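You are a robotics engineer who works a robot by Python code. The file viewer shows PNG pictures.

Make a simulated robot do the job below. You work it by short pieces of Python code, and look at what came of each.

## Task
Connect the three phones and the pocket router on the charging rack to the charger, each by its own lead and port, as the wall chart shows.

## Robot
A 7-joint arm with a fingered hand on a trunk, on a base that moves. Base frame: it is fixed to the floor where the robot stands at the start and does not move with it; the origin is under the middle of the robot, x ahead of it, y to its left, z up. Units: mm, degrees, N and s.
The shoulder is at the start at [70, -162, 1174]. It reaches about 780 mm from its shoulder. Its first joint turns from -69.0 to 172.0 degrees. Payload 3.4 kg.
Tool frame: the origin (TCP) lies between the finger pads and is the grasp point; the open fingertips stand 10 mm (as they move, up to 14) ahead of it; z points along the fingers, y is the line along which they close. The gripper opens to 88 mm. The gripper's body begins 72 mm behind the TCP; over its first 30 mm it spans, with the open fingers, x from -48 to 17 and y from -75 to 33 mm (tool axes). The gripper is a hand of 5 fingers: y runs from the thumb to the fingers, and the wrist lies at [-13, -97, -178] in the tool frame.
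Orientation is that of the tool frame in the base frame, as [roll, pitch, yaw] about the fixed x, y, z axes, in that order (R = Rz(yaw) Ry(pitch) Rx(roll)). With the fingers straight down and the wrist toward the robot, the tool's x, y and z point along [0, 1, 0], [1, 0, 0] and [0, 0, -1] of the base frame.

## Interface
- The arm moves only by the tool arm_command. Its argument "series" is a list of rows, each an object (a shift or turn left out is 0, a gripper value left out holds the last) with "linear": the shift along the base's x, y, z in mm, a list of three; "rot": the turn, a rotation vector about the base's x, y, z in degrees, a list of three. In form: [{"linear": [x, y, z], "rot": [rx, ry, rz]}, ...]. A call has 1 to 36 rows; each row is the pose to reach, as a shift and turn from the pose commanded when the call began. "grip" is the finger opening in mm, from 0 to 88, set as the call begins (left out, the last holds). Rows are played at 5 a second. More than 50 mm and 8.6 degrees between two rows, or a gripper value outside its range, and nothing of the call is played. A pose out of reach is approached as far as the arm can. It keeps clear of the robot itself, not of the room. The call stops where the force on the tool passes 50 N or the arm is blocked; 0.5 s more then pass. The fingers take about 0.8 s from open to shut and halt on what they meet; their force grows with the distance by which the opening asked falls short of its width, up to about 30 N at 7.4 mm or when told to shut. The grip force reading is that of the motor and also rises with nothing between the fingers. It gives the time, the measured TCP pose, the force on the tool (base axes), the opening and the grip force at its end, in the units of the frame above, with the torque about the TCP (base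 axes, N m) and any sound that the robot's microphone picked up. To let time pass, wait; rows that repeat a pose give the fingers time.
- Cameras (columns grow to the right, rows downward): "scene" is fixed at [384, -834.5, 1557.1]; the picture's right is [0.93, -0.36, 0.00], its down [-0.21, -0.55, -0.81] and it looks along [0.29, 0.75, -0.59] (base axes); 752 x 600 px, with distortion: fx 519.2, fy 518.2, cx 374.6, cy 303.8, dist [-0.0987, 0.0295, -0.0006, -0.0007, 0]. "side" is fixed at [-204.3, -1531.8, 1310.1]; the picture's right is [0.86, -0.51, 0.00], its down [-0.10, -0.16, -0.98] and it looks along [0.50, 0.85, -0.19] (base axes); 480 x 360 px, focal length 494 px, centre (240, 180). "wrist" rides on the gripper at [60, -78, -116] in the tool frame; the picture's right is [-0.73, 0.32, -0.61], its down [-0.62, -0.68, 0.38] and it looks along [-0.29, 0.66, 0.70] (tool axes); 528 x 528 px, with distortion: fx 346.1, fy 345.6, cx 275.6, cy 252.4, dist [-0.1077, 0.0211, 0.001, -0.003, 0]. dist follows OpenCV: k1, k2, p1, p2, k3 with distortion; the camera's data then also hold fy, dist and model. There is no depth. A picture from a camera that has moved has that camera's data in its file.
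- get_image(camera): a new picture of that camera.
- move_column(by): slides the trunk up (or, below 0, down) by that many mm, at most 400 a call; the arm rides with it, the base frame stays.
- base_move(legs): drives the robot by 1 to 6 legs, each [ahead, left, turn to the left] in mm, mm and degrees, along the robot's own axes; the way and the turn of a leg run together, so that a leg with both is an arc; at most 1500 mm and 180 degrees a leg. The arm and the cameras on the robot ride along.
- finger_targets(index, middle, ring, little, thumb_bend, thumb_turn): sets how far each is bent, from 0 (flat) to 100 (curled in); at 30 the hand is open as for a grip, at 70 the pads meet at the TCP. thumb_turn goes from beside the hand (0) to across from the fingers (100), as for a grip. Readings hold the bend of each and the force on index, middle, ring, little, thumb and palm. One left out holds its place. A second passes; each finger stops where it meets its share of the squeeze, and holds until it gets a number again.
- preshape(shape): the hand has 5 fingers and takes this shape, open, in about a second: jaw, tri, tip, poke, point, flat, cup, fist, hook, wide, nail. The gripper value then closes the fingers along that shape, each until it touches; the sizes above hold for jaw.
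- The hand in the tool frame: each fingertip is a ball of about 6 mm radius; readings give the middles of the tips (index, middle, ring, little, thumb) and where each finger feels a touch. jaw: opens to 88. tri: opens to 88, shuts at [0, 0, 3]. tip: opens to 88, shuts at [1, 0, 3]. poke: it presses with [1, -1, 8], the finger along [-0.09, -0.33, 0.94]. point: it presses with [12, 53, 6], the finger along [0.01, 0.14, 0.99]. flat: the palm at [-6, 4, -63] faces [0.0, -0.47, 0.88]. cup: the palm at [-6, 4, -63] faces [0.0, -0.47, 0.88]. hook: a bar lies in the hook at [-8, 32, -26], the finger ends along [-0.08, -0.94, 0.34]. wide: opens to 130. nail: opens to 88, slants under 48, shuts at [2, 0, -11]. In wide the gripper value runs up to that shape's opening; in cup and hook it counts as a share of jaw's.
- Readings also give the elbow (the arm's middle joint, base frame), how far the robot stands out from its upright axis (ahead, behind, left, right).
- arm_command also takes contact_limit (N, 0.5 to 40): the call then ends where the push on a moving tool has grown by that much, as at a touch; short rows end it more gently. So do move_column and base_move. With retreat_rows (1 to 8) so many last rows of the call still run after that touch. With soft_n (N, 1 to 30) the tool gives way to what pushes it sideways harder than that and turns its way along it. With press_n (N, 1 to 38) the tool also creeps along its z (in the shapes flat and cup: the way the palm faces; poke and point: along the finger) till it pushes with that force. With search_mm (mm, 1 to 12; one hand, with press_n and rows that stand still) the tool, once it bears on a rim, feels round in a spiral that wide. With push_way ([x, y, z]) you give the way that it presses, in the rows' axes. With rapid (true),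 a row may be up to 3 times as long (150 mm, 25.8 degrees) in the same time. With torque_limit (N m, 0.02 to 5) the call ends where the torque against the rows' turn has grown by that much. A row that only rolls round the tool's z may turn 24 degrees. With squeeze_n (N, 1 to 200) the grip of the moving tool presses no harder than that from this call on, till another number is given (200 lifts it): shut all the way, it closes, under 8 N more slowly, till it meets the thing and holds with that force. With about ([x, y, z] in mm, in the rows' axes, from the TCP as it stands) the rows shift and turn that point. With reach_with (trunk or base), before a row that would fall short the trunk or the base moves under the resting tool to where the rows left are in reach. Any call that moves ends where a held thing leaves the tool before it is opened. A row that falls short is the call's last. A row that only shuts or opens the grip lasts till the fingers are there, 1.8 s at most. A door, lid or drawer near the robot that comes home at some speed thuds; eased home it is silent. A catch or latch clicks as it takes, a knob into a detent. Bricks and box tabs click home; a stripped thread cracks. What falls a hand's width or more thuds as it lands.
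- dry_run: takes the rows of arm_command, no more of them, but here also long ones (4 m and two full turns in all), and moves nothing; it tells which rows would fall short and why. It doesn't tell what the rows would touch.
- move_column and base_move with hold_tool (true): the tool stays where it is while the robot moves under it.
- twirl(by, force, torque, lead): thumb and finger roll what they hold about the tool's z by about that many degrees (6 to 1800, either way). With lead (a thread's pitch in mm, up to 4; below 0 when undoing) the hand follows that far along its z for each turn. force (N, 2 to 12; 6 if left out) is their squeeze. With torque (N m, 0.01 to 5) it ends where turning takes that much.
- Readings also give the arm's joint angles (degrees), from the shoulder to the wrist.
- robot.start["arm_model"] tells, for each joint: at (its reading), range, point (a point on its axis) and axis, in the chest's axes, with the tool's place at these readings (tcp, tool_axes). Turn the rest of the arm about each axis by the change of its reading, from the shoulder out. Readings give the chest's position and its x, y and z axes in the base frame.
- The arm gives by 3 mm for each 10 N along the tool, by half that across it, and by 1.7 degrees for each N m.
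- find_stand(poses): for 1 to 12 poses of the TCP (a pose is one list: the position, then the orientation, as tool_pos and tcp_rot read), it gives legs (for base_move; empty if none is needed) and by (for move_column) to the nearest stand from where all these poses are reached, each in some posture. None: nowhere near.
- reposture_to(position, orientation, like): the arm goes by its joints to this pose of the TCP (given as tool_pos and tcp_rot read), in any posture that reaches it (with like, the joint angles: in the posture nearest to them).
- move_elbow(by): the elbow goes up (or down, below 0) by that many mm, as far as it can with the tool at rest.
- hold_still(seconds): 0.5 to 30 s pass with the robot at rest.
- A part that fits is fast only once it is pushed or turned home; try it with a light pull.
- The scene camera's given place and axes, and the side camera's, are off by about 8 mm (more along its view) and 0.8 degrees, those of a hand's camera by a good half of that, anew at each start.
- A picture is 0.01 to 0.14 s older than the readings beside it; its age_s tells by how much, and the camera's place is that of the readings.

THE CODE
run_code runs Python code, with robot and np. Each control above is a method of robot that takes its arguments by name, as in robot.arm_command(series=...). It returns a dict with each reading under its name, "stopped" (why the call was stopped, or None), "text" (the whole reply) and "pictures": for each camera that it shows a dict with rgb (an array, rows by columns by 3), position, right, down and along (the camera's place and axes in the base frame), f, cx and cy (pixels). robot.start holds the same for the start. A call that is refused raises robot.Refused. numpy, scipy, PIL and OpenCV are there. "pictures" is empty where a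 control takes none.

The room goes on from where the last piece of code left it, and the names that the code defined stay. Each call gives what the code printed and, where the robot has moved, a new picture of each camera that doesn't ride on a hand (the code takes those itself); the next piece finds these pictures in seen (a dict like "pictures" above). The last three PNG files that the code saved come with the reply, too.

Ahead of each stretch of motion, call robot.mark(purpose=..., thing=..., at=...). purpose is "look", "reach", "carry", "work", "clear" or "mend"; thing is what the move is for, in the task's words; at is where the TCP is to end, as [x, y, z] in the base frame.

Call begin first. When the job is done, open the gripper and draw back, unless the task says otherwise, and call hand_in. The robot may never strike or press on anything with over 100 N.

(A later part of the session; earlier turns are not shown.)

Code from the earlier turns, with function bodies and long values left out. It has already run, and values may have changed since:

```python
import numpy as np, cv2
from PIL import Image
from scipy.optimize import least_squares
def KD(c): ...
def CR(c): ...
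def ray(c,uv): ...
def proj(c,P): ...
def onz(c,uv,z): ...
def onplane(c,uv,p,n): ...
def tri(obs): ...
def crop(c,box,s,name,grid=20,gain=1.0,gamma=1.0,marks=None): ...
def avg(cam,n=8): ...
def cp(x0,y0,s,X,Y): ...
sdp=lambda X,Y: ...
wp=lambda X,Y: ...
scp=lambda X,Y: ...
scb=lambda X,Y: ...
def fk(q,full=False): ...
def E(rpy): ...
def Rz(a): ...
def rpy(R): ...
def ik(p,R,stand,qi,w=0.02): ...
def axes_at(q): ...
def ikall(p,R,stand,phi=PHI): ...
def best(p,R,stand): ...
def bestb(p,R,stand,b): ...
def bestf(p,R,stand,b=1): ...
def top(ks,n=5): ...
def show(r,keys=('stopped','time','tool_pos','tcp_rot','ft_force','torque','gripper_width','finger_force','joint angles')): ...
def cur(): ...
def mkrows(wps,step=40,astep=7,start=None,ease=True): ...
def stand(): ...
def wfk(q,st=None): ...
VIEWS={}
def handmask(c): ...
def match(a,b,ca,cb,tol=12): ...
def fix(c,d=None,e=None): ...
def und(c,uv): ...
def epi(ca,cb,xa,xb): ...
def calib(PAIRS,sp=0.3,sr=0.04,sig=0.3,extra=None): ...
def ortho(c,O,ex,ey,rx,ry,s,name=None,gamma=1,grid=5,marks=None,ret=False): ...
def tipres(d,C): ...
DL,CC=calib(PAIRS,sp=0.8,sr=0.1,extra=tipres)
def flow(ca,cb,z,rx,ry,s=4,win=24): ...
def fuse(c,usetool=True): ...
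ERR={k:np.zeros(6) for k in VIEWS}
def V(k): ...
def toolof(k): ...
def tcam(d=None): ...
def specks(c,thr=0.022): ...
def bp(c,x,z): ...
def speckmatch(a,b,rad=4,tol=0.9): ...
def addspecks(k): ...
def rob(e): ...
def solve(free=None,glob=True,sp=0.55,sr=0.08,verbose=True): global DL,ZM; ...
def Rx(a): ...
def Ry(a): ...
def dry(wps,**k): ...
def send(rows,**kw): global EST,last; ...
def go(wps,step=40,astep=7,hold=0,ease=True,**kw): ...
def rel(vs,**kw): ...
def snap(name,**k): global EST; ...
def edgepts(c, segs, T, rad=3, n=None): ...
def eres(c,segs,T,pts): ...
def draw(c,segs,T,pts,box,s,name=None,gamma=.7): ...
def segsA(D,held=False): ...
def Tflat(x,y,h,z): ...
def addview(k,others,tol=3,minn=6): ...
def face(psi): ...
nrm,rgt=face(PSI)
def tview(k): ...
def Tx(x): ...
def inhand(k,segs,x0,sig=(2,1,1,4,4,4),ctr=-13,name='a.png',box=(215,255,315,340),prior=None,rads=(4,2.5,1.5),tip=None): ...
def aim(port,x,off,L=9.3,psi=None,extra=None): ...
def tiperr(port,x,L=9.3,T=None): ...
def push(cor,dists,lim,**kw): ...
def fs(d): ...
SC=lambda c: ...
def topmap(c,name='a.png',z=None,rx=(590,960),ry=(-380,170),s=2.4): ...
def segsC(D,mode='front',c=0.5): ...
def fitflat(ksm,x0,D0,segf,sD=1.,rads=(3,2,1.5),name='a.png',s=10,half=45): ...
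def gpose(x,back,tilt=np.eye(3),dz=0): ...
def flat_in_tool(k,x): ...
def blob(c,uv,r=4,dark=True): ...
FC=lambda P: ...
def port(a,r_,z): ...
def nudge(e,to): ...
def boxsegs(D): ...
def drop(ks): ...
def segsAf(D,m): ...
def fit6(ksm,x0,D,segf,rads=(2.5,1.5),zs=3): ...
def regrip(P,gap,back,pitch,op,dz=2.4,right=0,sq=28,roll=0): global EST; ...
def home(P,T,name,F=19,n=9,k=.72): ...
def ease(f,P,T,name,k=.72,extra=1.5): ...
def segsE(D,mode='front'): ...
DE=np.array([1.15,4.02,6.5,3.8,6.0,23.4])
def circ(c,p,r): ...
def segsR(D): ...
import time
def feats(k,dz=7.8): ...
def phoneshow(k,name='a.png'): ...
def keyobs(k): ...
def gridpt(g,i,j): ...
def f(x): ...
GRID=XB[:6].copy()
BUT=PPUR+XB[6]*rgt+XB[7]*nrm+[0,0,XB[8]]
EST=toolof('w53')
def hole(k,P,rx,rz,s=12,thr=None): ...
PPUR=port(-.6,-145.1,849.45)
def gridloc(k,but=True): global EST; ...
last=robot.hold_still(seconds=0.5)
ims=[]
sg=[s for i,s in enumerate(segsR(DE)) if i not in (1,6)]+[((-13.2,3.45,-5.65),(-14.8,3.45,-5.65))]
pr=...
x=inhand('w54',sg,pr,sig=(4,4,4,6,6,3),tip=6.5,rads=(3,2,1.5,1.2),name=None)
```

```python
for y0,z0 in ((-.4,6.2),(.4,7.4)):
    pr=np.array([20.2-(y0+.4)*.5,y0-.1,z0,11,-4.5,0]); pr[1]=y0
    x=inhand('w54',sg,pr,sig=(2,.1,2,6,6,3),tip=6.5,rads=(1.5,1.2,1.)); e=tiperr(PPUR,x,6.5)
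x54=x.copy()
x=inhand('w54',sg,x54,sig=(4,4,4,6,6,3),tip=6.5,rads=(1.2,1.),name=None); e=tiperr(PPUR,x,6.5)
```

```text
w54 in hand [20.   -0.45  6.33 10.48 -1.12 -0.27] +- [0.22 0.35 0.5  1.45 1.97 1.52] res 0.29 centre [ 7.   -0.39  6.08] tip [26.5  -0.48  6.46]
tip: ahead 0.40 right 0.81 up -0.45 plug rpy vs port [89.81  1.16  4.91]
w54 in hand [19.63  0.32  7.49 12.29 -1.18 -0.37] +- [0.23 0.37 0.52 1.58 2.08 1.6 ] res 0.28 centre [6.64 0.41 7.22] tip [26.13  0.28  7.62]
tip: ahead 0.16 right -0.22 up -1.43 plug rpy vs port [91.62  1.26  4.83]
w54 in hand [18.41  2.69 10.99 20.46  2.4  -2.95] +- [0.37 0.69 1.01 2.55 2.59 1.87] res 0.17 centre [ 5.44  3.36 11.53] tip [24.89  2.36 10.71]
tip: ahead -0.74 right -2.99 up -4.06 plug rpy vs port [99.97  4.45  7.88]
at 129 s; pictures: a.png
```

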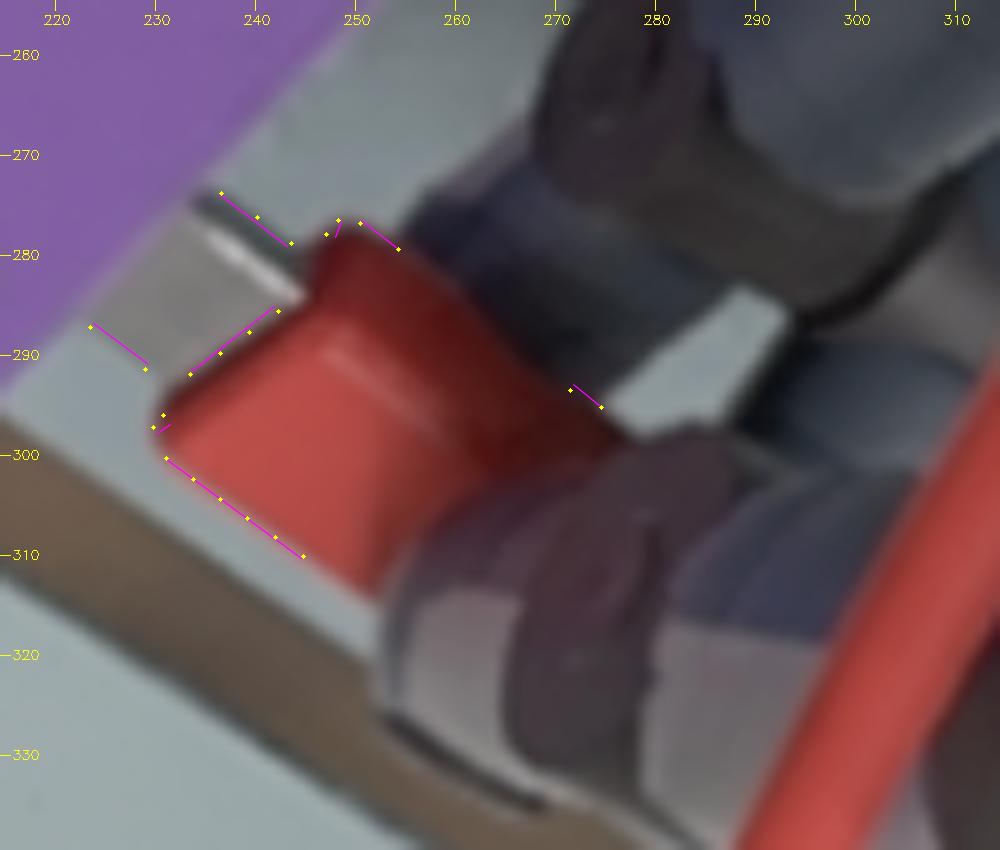

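```python
robot.mark(purpose='work',thing='red lead, small plug into purple phone',at=[float(v) for v in PPUR-19*nrm+5*rgt])
rel([[0,0,.7],[0,0,1.4],[0,0,1.4],[0,0,1.4]])
print(last['fingertips'],last['finger forces'],last.get('touch'))
time.sleep(.3); snap('w55',n=8); gridloc('w55')
x=inhand('w55',sg,x54,sig=(2,.1,2,6,6,3),tip=6.5,rads=(2.5,1.5,1.2,1.)); e=tiperr(PPUR,x,6.5)
Image.fromarray(np.hstack([phoneshow('w54'),phoneshow('w55')])).save('b.png')
```

```text
stopped: None | time: 130.3 | tool_pos: [877.7, 91.1, 849.4] | tcp_rot: [-100.6, -1.0, -2.4] | ft_force: [-6.1, 0.8, -2.8] | torque: [-0.01, 0.05, 0.04] | gripper_width: 0.1 | finger_force: 19.4 | joint angles: [-25.0, 51.0, -25.1, 59.8, -137.8, -14.8, 19.1]
    mean force : [-6.97, 1.68, -3.43]
    touch : [[10.0, 3.7, 4.3], [-4.0, 2.6, 8.7], None, None, [3.3, -2.8, 2.5]]
[[10.0, 7.8, 5.1], [-6.9, 4.8, 4.3], [-21.0, -2.9, -55.3], [-31.1, -4.2, -58.8], [3.8, -6.8, 2.3]] [12.0, 20.6, 0.0, 0.0, 18.7, 0.0] [[10.0, 3.7, 4.3], [-4.0, 2.6, 8.7], None, None, [3.3, -2.8, 2.5]]
speck links {'w33': 7, 'w52': 16, 'w53': 12, 'w54': 16}
w55 [-0.1  -0.05  0.82  0.01 -0.04 -0.04] +- [0.1  0.13 0.16] tool [877.27  91.37 850.08] [-100.61   -1.02   -2.38]
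w55 grid 10 [ 0.05  0.15  1.04 -0.01 -0.01 -0.02] tool [ -27.35 -140.58  850.29] [-100.64   -0.99   -2.36]
w55 in hand [20.08  0.43  7.66  2.22 -3.63  0.06] +- [0.19 0.29 0.41 0.96 1.5  1.22] res 0.16 centre [7.11 0.41 6.84] tip [26.57  0.43  8.07]
tip: ahead 0.53 right -0.48 up -0.62 plug rpy vs port [81.55  0.26  2.51]
at 130 s; pictures: scene, side, a.png, b.png
```

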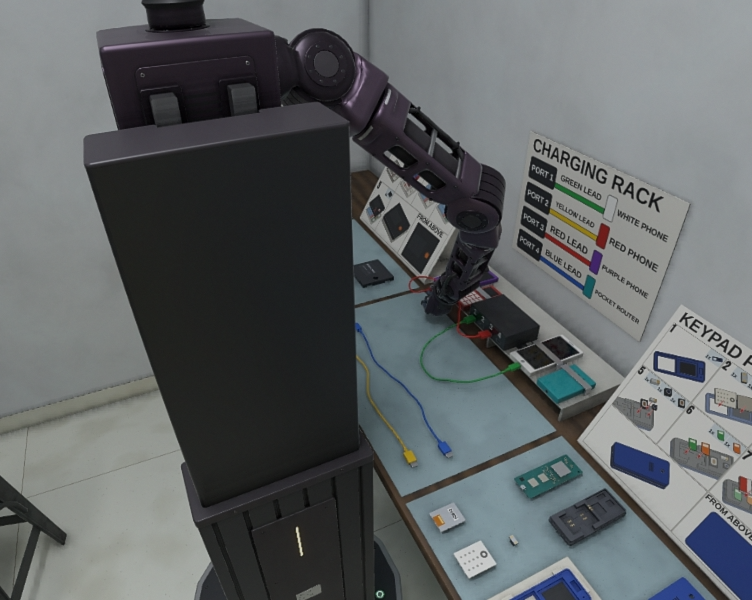

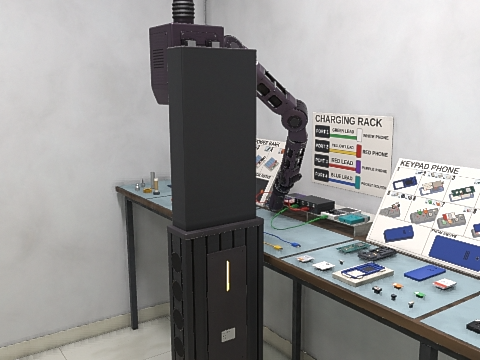

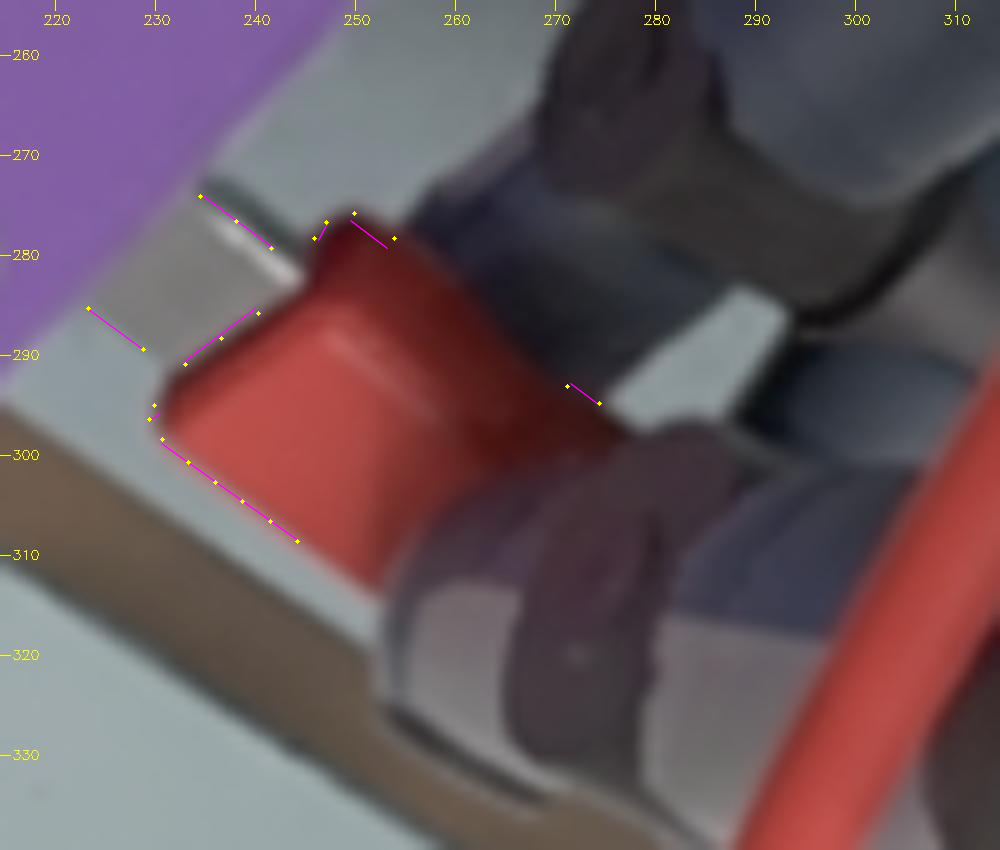

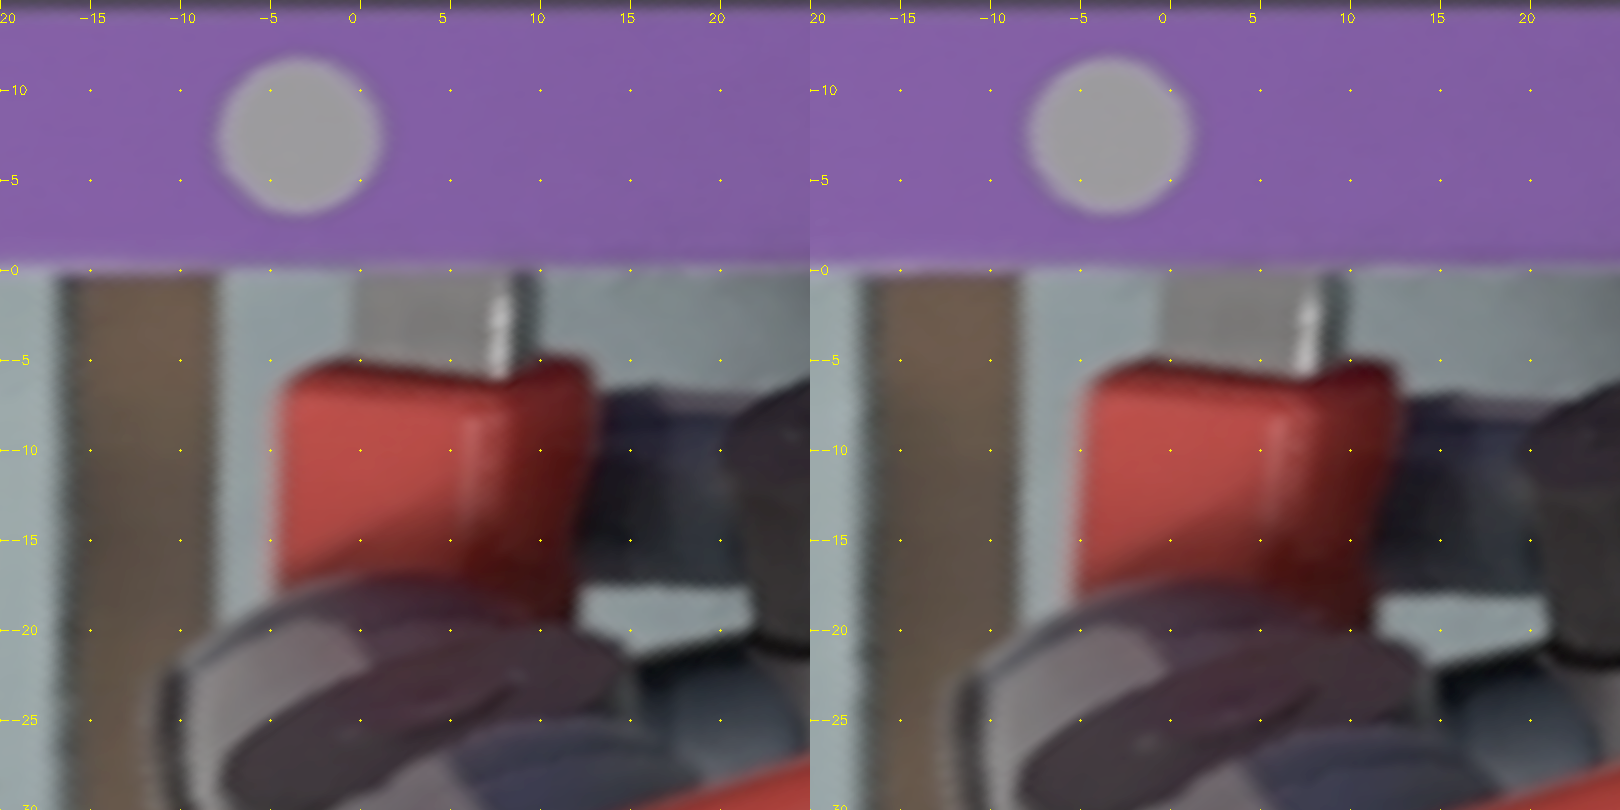

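```python
rel([-d*nrm for d in (.7,1.4,2.0,2.5,2.5,2.5)])
print(last['fingertips'],last['finger forces'],last.get('touch'))
time.sleep(.3); snap('w56',n=8); gridloc('w56')
def segsR2(D):
    w,t,L,W,T,LB=D; r=.35; c=.5
    return [((.8,w+.15,-t),(L-2,w+.15,-t)),((0,-w,-t+1),(0,-w,t-1)),((1.5,-w,t),(L-2,-w,t)),((-1.5,-W+r,T-r),(-9,-W+r,T-r)),((-1.2,W-r,-T+r),(-3.2,W-r,-T+r)),((-13.2,3.45,-5.65),(-14.8,3.45,-5.65))]
x=inhand('w56',segsR2(DE),[20.3,.2,7.2,12,-2,0],sig=(2,.1,2,1.5,6,3),tip=6.5,rads=(2.5,1.5,1.2,1.)); e=tiperr(PPUR,x,6.5)
Image.fromarray(np.hstack([phoneshow('w55'),phoneshow('w56')])).save('b.png')
```

```text
stopped: None | time: 131.6 | tool_pos: [877.6, 90.8, 848.9] | tcp_rot: [-100.6, -1.1, -2.5] | ft_force: [-2.8, 0.9, -1.6] | torque: [-0.02, 0.05, 0.03] | gripper_width: 0.1 | finger_force: 20.3 | joint angles: [-25.6, 50.7, -24.0, 60.5, -137.6, -14.2, 18.2]
    mean force : [-2.59, 1.03, -2.45]
    touch : [[10.6, 5.1, 2.6], [-3.9, 2.5, 7.4], None, None, [4.1, -3.5, 2.2]]
[[10.0, 7.8, 5.1], [-6.9, 4.8, 4.3], [-21.0, -2.9, -55.3], [-31.1, -4.2, -58.8], [3.8, -6.8, 2.3]] [11.9, 19.1, 0.0, 0.0, 19.0, 0.1] [[10.6, 5.1, 2.6], [-3.9, 2.5, 7.4], None, None, [4.1, -3.5, 2.2]]
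speck links {'w2': 6, 'w33': 8, 'w52': 14, 'w53': 12, 'w54': 15, 'w55': 12}
w56 [-0.37 -0.92  0.65  0.05  0.01 -0.04] +- [0.11 0.13 0.16] tool [876.98  90.64 850.51] [-100.63   -1.08   -2.51]
w56 grid 10 [-0.34 -0.7   0.92 -0.01  0.02 -0.01] tool [ -27.77 -139.83  850.67] [-100.7    -1.09   -2.49]
w56 in hand [20.47  0.18  6.22 11.83 -0.08 -0.14] +- [0.22 0.35 0.49 1.1  1.86 1.49] res 0.15 centre [7.47 0.21 6.2 ] tip [26.97  0.16  6.23]
tip: ahead 0.31 right 2.13 up 0.42 plug rpy vs port [91.13  1.21  6.08]
at 132 s; pictures: scene, side, a.png, b.png
```

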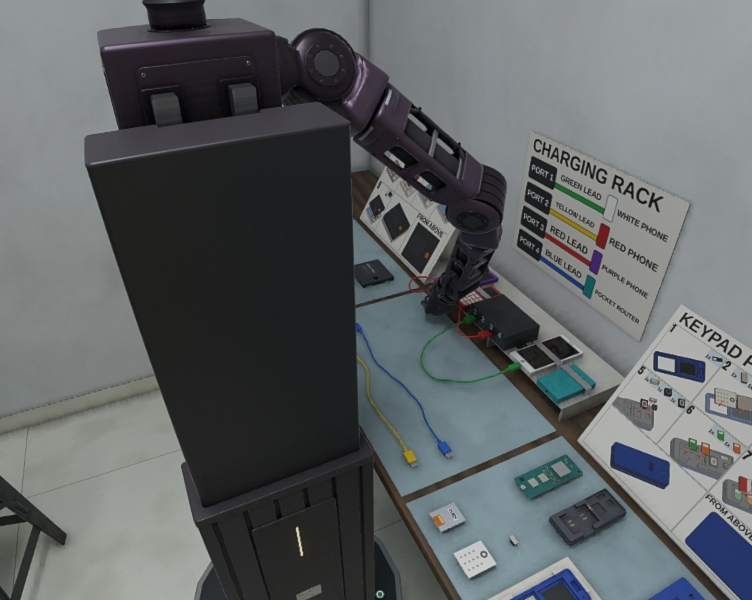

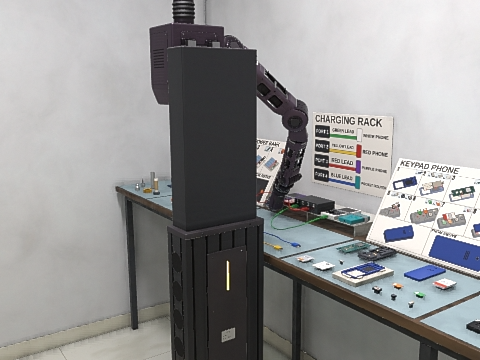

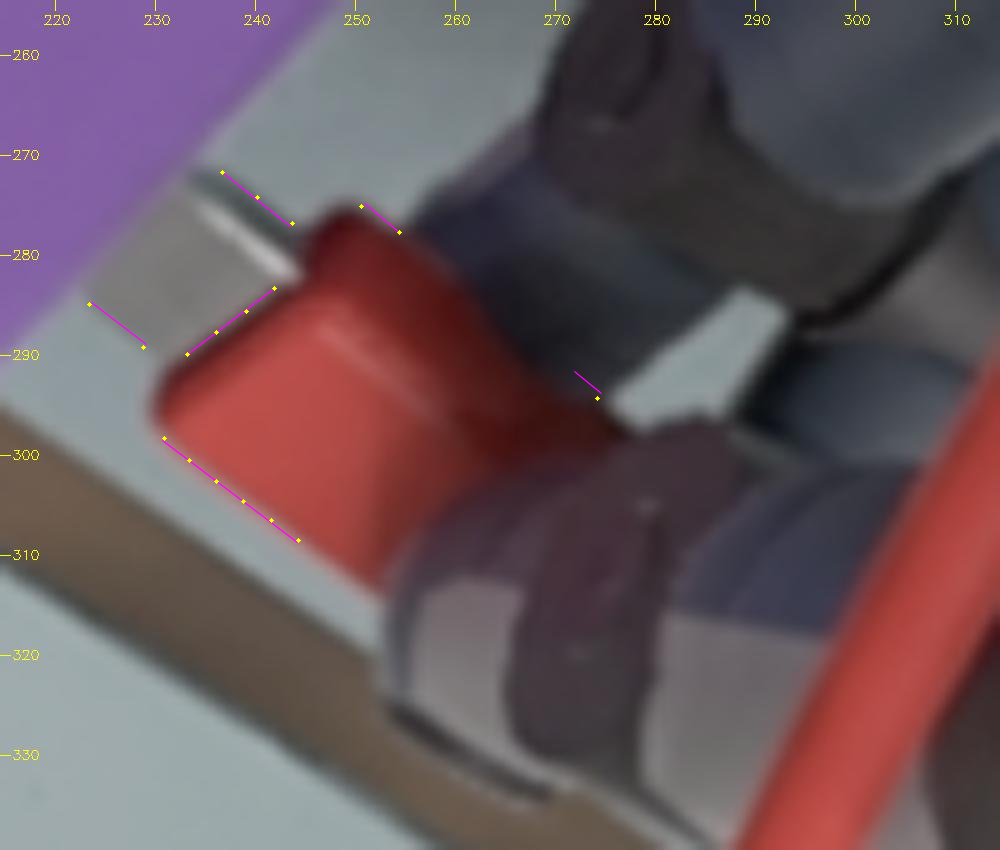

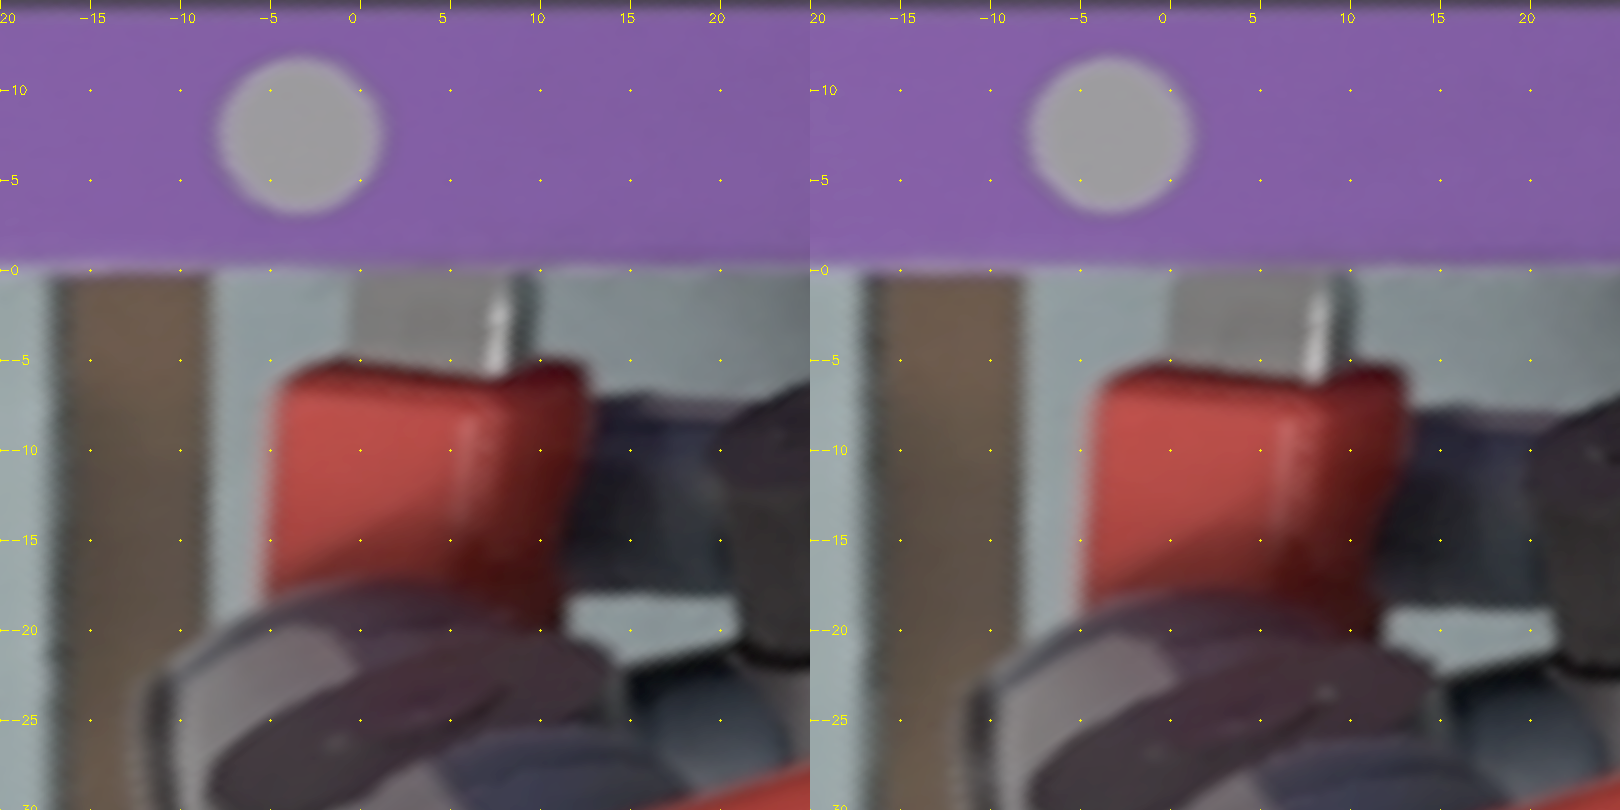

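```python
x56=x.copy()
tipw=EST[0]+EST[1]@(Tx(x56)[0]+Tx(x56)[1]@[6.5,0,0])
Rn=Rz(3)@EST[1]; pn=tipw+Rz(3)@(EST[0]-tipw)-2.0*rgt+[0,0,-.7]
go([(pn,Rn)],step=.7,astep=1,ease=False,hold=2)
print(last['fingertips'],last['finger forces'],last.get('touch'))
time.sleep(.3); snap('w57',n=8); gridloc('w57')
x=inhand('w57',segsR2(DE),x56,sig=(2,.1,2,1.5,6,3),tip=6.5,rads=(2.5,1.5,1.2,1.)); e=tiperr(PPUR,x,6.5)
Image.fromarray(np.hstack([phoneshow('w56'),phoneshow('w57')])).save('b.png')
```

```text
stopped: None | time: 132.9 | tool_pos: [877.9, 90.5, 848.5] | tcp_rot: [-100.5, -1.3, 0.1] | ft_force: [-2.8, -0.8, -2.0] | torque: [-0.02, 0.03, 0.05] | gripper_width: 0.1 | finger_force: 19.6 | joint angles: [-23.6, 52.2, -28.7, 58.2, -139.1, -17.4, 20.8]
    mean force : [-3.33, -0.15, -1.52]
    touch : [[9.9, 4.6, 2.9], [-4.1, 4.3, 7.0], None, None, [2.6, -2.9, 2.3]]
[[10.0, 7.8, 5.1], [-6.9, 4.8, 4.3], [-21.0, -2.9, -55.3], [-31.1, -4.2, -58.8], [3.1, -5.7, 2.0]] [12.1, 18.8, 0.0, 0.0, 19.4, 0.0] [[9.9, 4.6, 2.9], [-4.1, 4.3, 7.0], None, None, [2.6, -2.9, 2.3]]
speck links {'w3': 7, 'w33': 6, 'w52': 11, 'w53': 8, 'w54': 11, 'w55': 7, 'w56': 8}
w57 [-0.08  0.4   0.43  0.05  0.03  0.05] +- [0.23 0.22 0.22] tool [877.02  90.87 849.97] [-100.49   -1.27    0.11]
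w57 grid 10 [-0.04 -0.07  0.8   0.02  0.01 -0.03] tool [ -27.54 -139.51  850.28] [-100.51   -1.29    0.04]
w57 in hand [20.3   0.29  5.58 11.47  1.92  0.28] +- [0.22 0.34 0.48 1.09 1.84 1.45] res 0.14 centre [7.31 0.23 6.02] tip [26.8   0.32  5.37]
tip: ahead 0.16 right 2.09 up 0.13 plug rpy vs port [90.99  1.36  5.59]
at 133 s; pictures: scene, side, a.png, b.png
```

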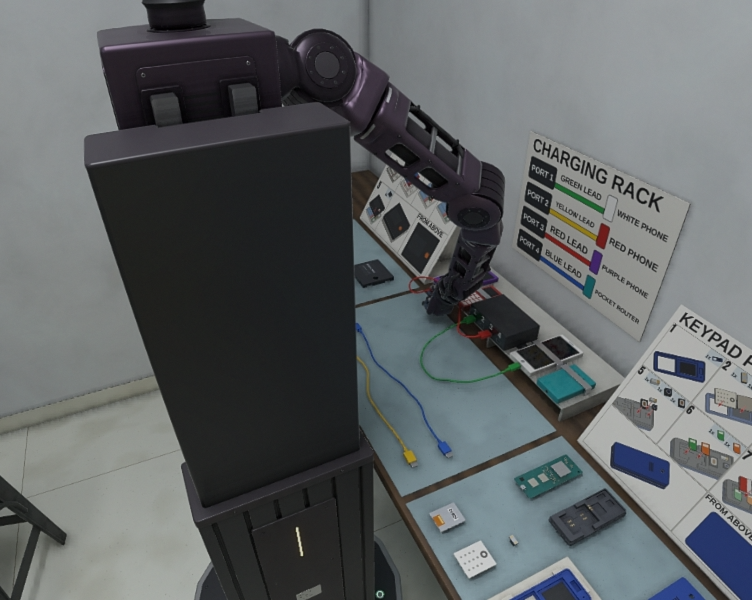

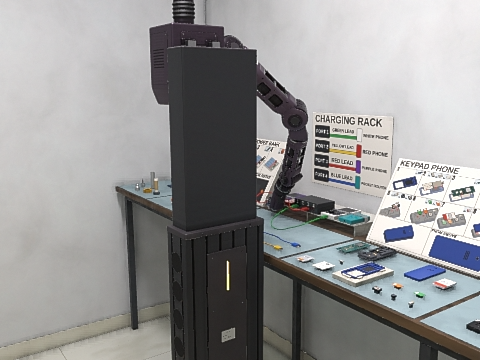

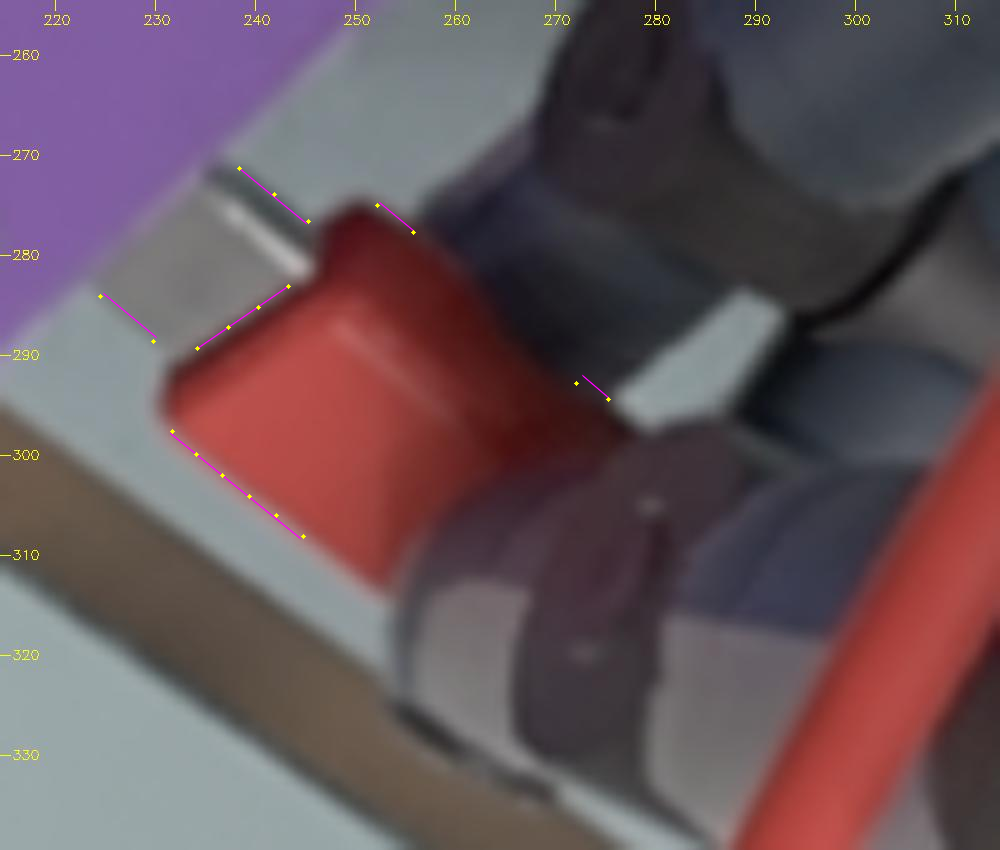

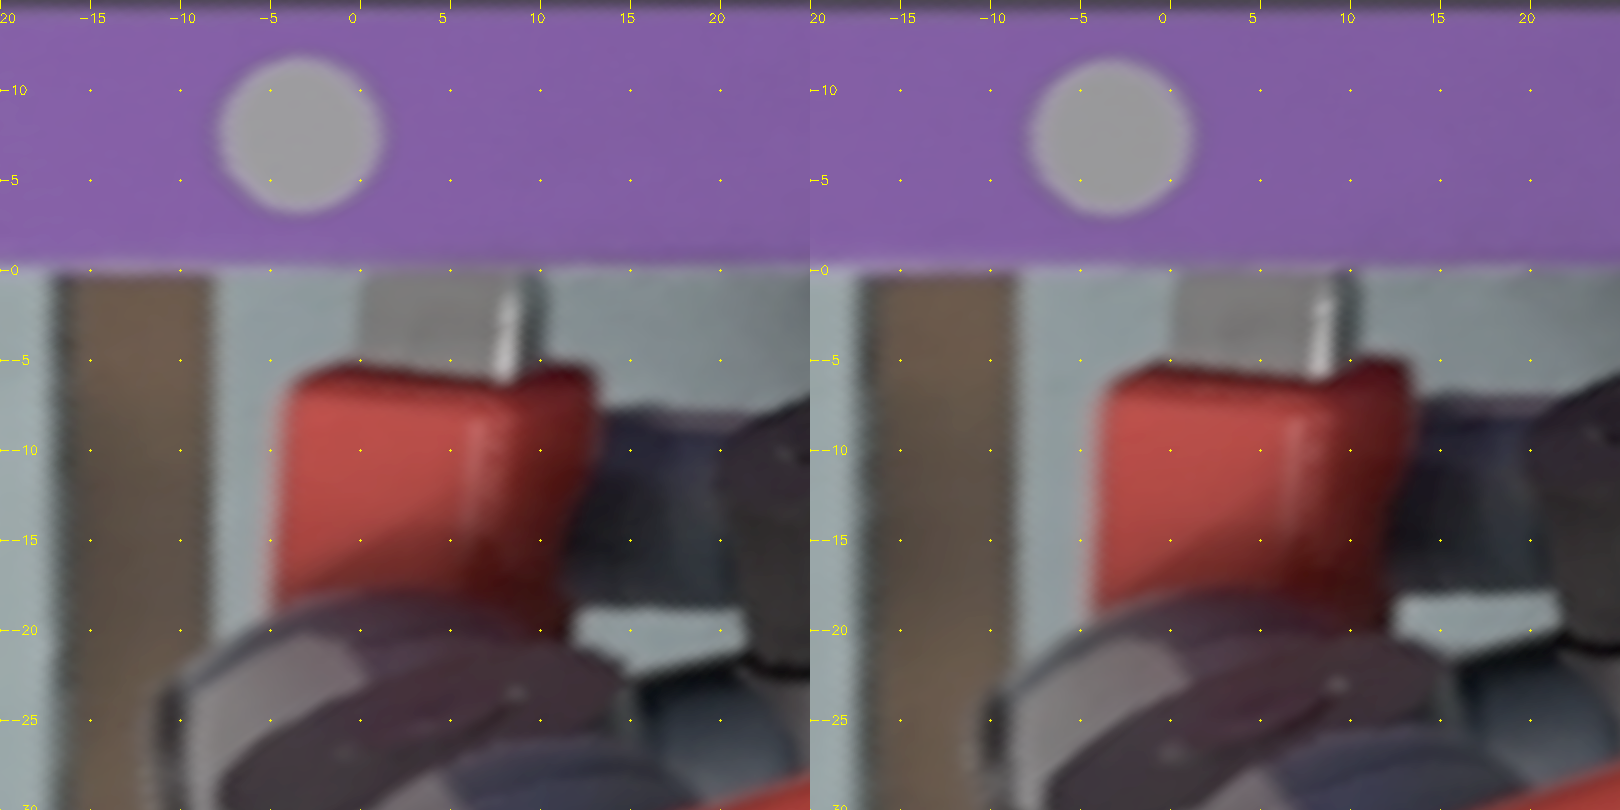

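```python
robot.mark(purpose='mend',thing='red lead, small plug: line it up again',at=[float(v) for v in EST[0]-3*nrm-2*rgt])
rel([-1.5*nrm,-3*nrm,-3.6*nrm-1.2*rgt,-3.6*nrm-2.4*rgt-[0,0,.3],-3.6*nrm-2.4*rgt-[0,0,.3],-3.6*nrm-2.4*rgt-[0,0,.3]])
print(last['fingertips'],last['finger forces'],last.get('touch'))
time.sleep(.3); snap('w58',n=8); gridloc('w58')
x57=x.copy()
x=inhand('w58',segsR2(DE),x57,sig=(2,.1,2,1.5,6,3),tip=6.5,rads=(3,2,1.5,1.2,1.)); e=tiperr(PPUR,x,6.5)
Image.fromarray(np.hstack([phoneshow('w57'),phoneshow('w58')])).save('b.png')
```

```text
stopped: None | time: 134.2 | tool_pos: [873.8, 91.5, 848.8] | tcp_rot: [-100.5, -1.4, -0.1] | ft_force: [-0.2, 0.2, -0.4] | torque: [0.03, -0.01, 0.0] | gripper_width: 0.1 | finger_force: 14.0 | joint angles: [-24.0, 51.7, -27.4, 59.2, -138.6, -16.4, 19.4]
    mean force : [-0.26, -0.34, -0.05]
    touch : [[5.4, 4.8, 3.4], [-8.4, 2.1, 6.4], None, None, [0.9, -3.2, 2.7]]
[[4.1, 8.0, 5.0], [-10.9, 2.7, 4.1], [-21.0, -2.9, -55.3], [-31.1, -4.2, -58.8], [1.2, -7.4, 2.0]] [10.1, 11.6, 0.0, 0.1, 15.2, 0.0] [[5.4, 4.8, 3.4], [-8.4, 2.1, 6.4], None, None, [0.9, -3.2, 2.7]]
speck links {'w52': 7, 'w56': 6}
w58 [-0.8   0.76  0.99  0.04  0.   -0.  ] +- [0.37 0.33 0.36] tool [873.43  92.94 849.86] [-100.42   -1.41   -0.09]
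w58 grid 8 [-0.22  0.5   1.31  0.06  0.02  0.03] tool [ -30.68 -141.97  850.22] [-100.4    -1.39   -0.06]
w58 in hand [19.89  0.93  3.84 10.77  3.92  3.02] +- [1.98 0.55 0.76 1.33 3.02 2.38] res 0.17 centre [6.94 0.24 4.73] tip [26.37  1.27  3.4 ]
tip: ahead -3.53 right 1.75 up -0.45 plug rpy vs port [90.29 -0.86  8.16]
at 134 s; pictures: scene, side, a.png, b.png
```

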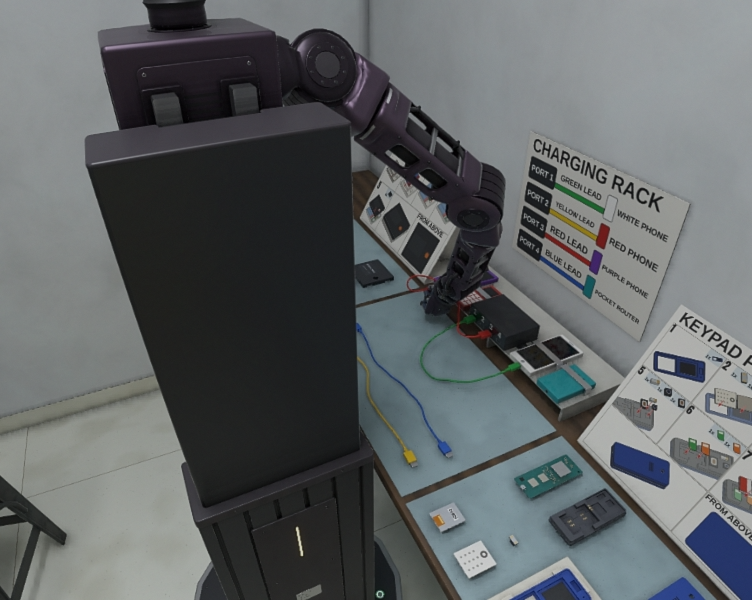

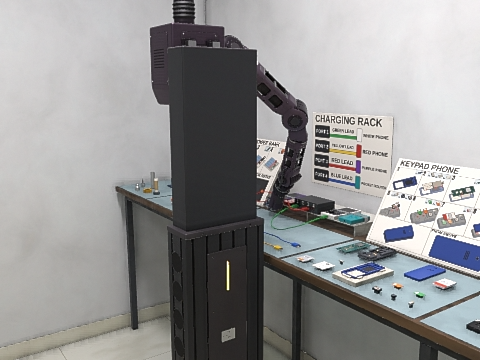

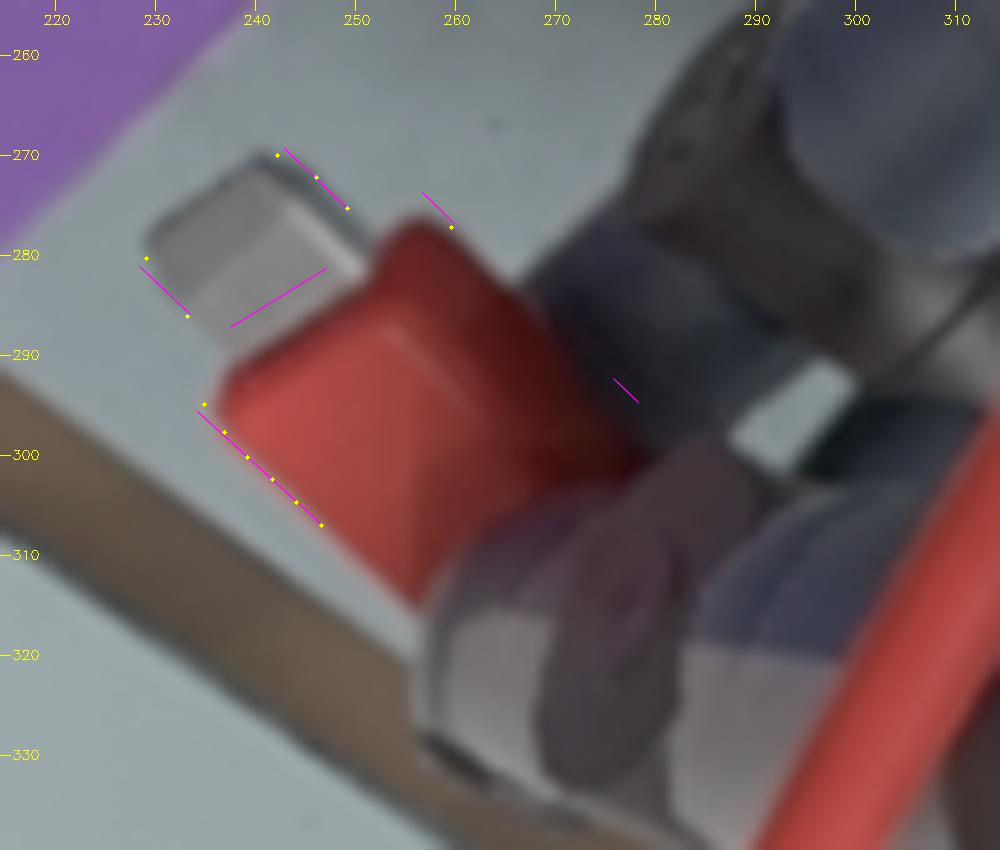

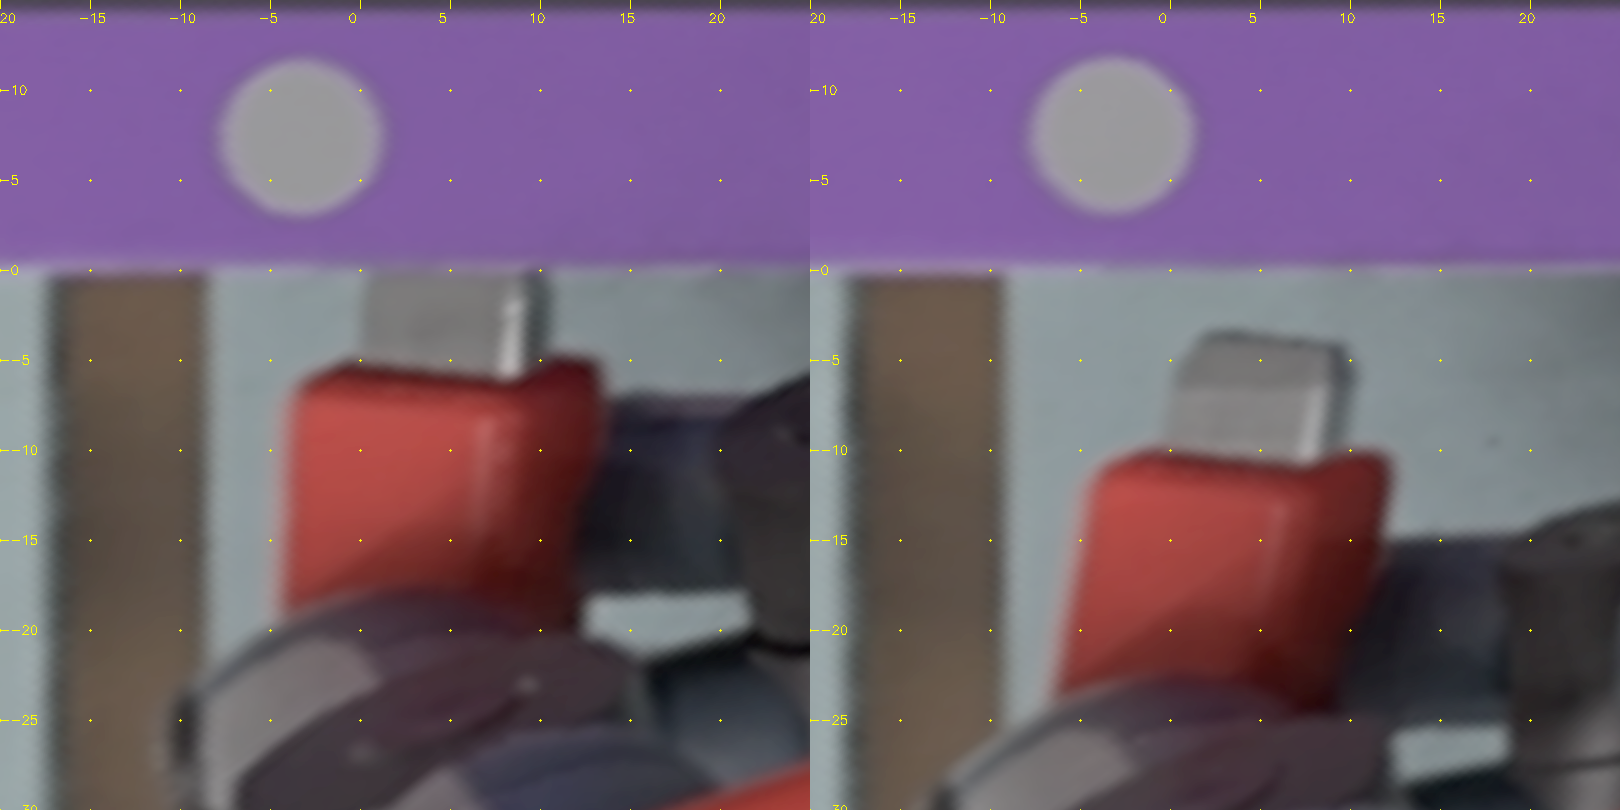

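```python
last=robot.hold_still(seconds=1.0); print({k:last[k] for k in ('mean force','gripper_width','finger_force','bend','finger forces','fingertips','touch')})
snap('w59',n=8); gridloc('w59')
def segsR3(D): return segsR2(D)[:5]+[((D[2],-D[0]+.5,-D[1]+1.5),(D[2],-D[0]+.5,D[1]-1.5)),((-1.2,3.45,-5.65),(-6,3.45,-5.65))]
x=inhand('w59',segsR3(DE),[18.6,.8,4.5,11,4,3],sig=(2,.2,2,1.5,6,4),tip=6.5,rads=(3,2,1.5,1.2,1.)); e=tiperr(PPUR,x,6.5)
Image.fromarray(np.hstack([phoneshow('w58'),phoneshow('w59')])).save('b.png')
```

```text
{'mean force': [0.5, -0.25, -0.19], 'gripper_width': 0.1, 'finger_force': 14.4, 'bend': [65.0, 71.0, 100.0, 100.0, 69.0, 100.0], 'finger forces': [10.2, 11.6, 0.0, 0.0, 15.2, 0.1], 'fingertips': [[4.1, 8.0, 5.0], [-10.9, 2.7, 4.1], [-21.0, -2.9, -55.3], [-31.1, -4.2, -58.8], [1.2, -7.4, 2.0]], 'touch': [[5.4, 4.9, 3.6], [-8.5, 2.5, 6.8], None, None, [0.7, -2.8, 2.5]]}
speck links {'w33': 6, 'w52': 6, 'w54': 6, 'w55': 6, 'w57': 6, 'w58': 8}
w59 [-0.65  0.72  1.05  0.05  0.02 -0.  ] +- [0.28 0.28 0.34] tool [873.59  92.91 850.  ] [-100.41   -1.39   -0.04]
w59 grid 8 [-0.32  0.45  1.32  0.06  0.02 -0.  ] tool [ -30.69 -141.95  850.29] [-100.4    -1.38   -0.04]
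w59 in hand [18.11  1.68  5.18 10.23  0.57  6.65] +- [0.25 0.39 0.53 1.12 1.87 1.58] res 0.23 centre [5.19 0.18 5.31] tip [24.56  2.43  5.11]
tip: ahead -5.21 right 0.18 up -1.88 plug rpy vs port [89.73 -5.05  5.51]
at 135 s; pictures: scene, side, a.png, b.png
```

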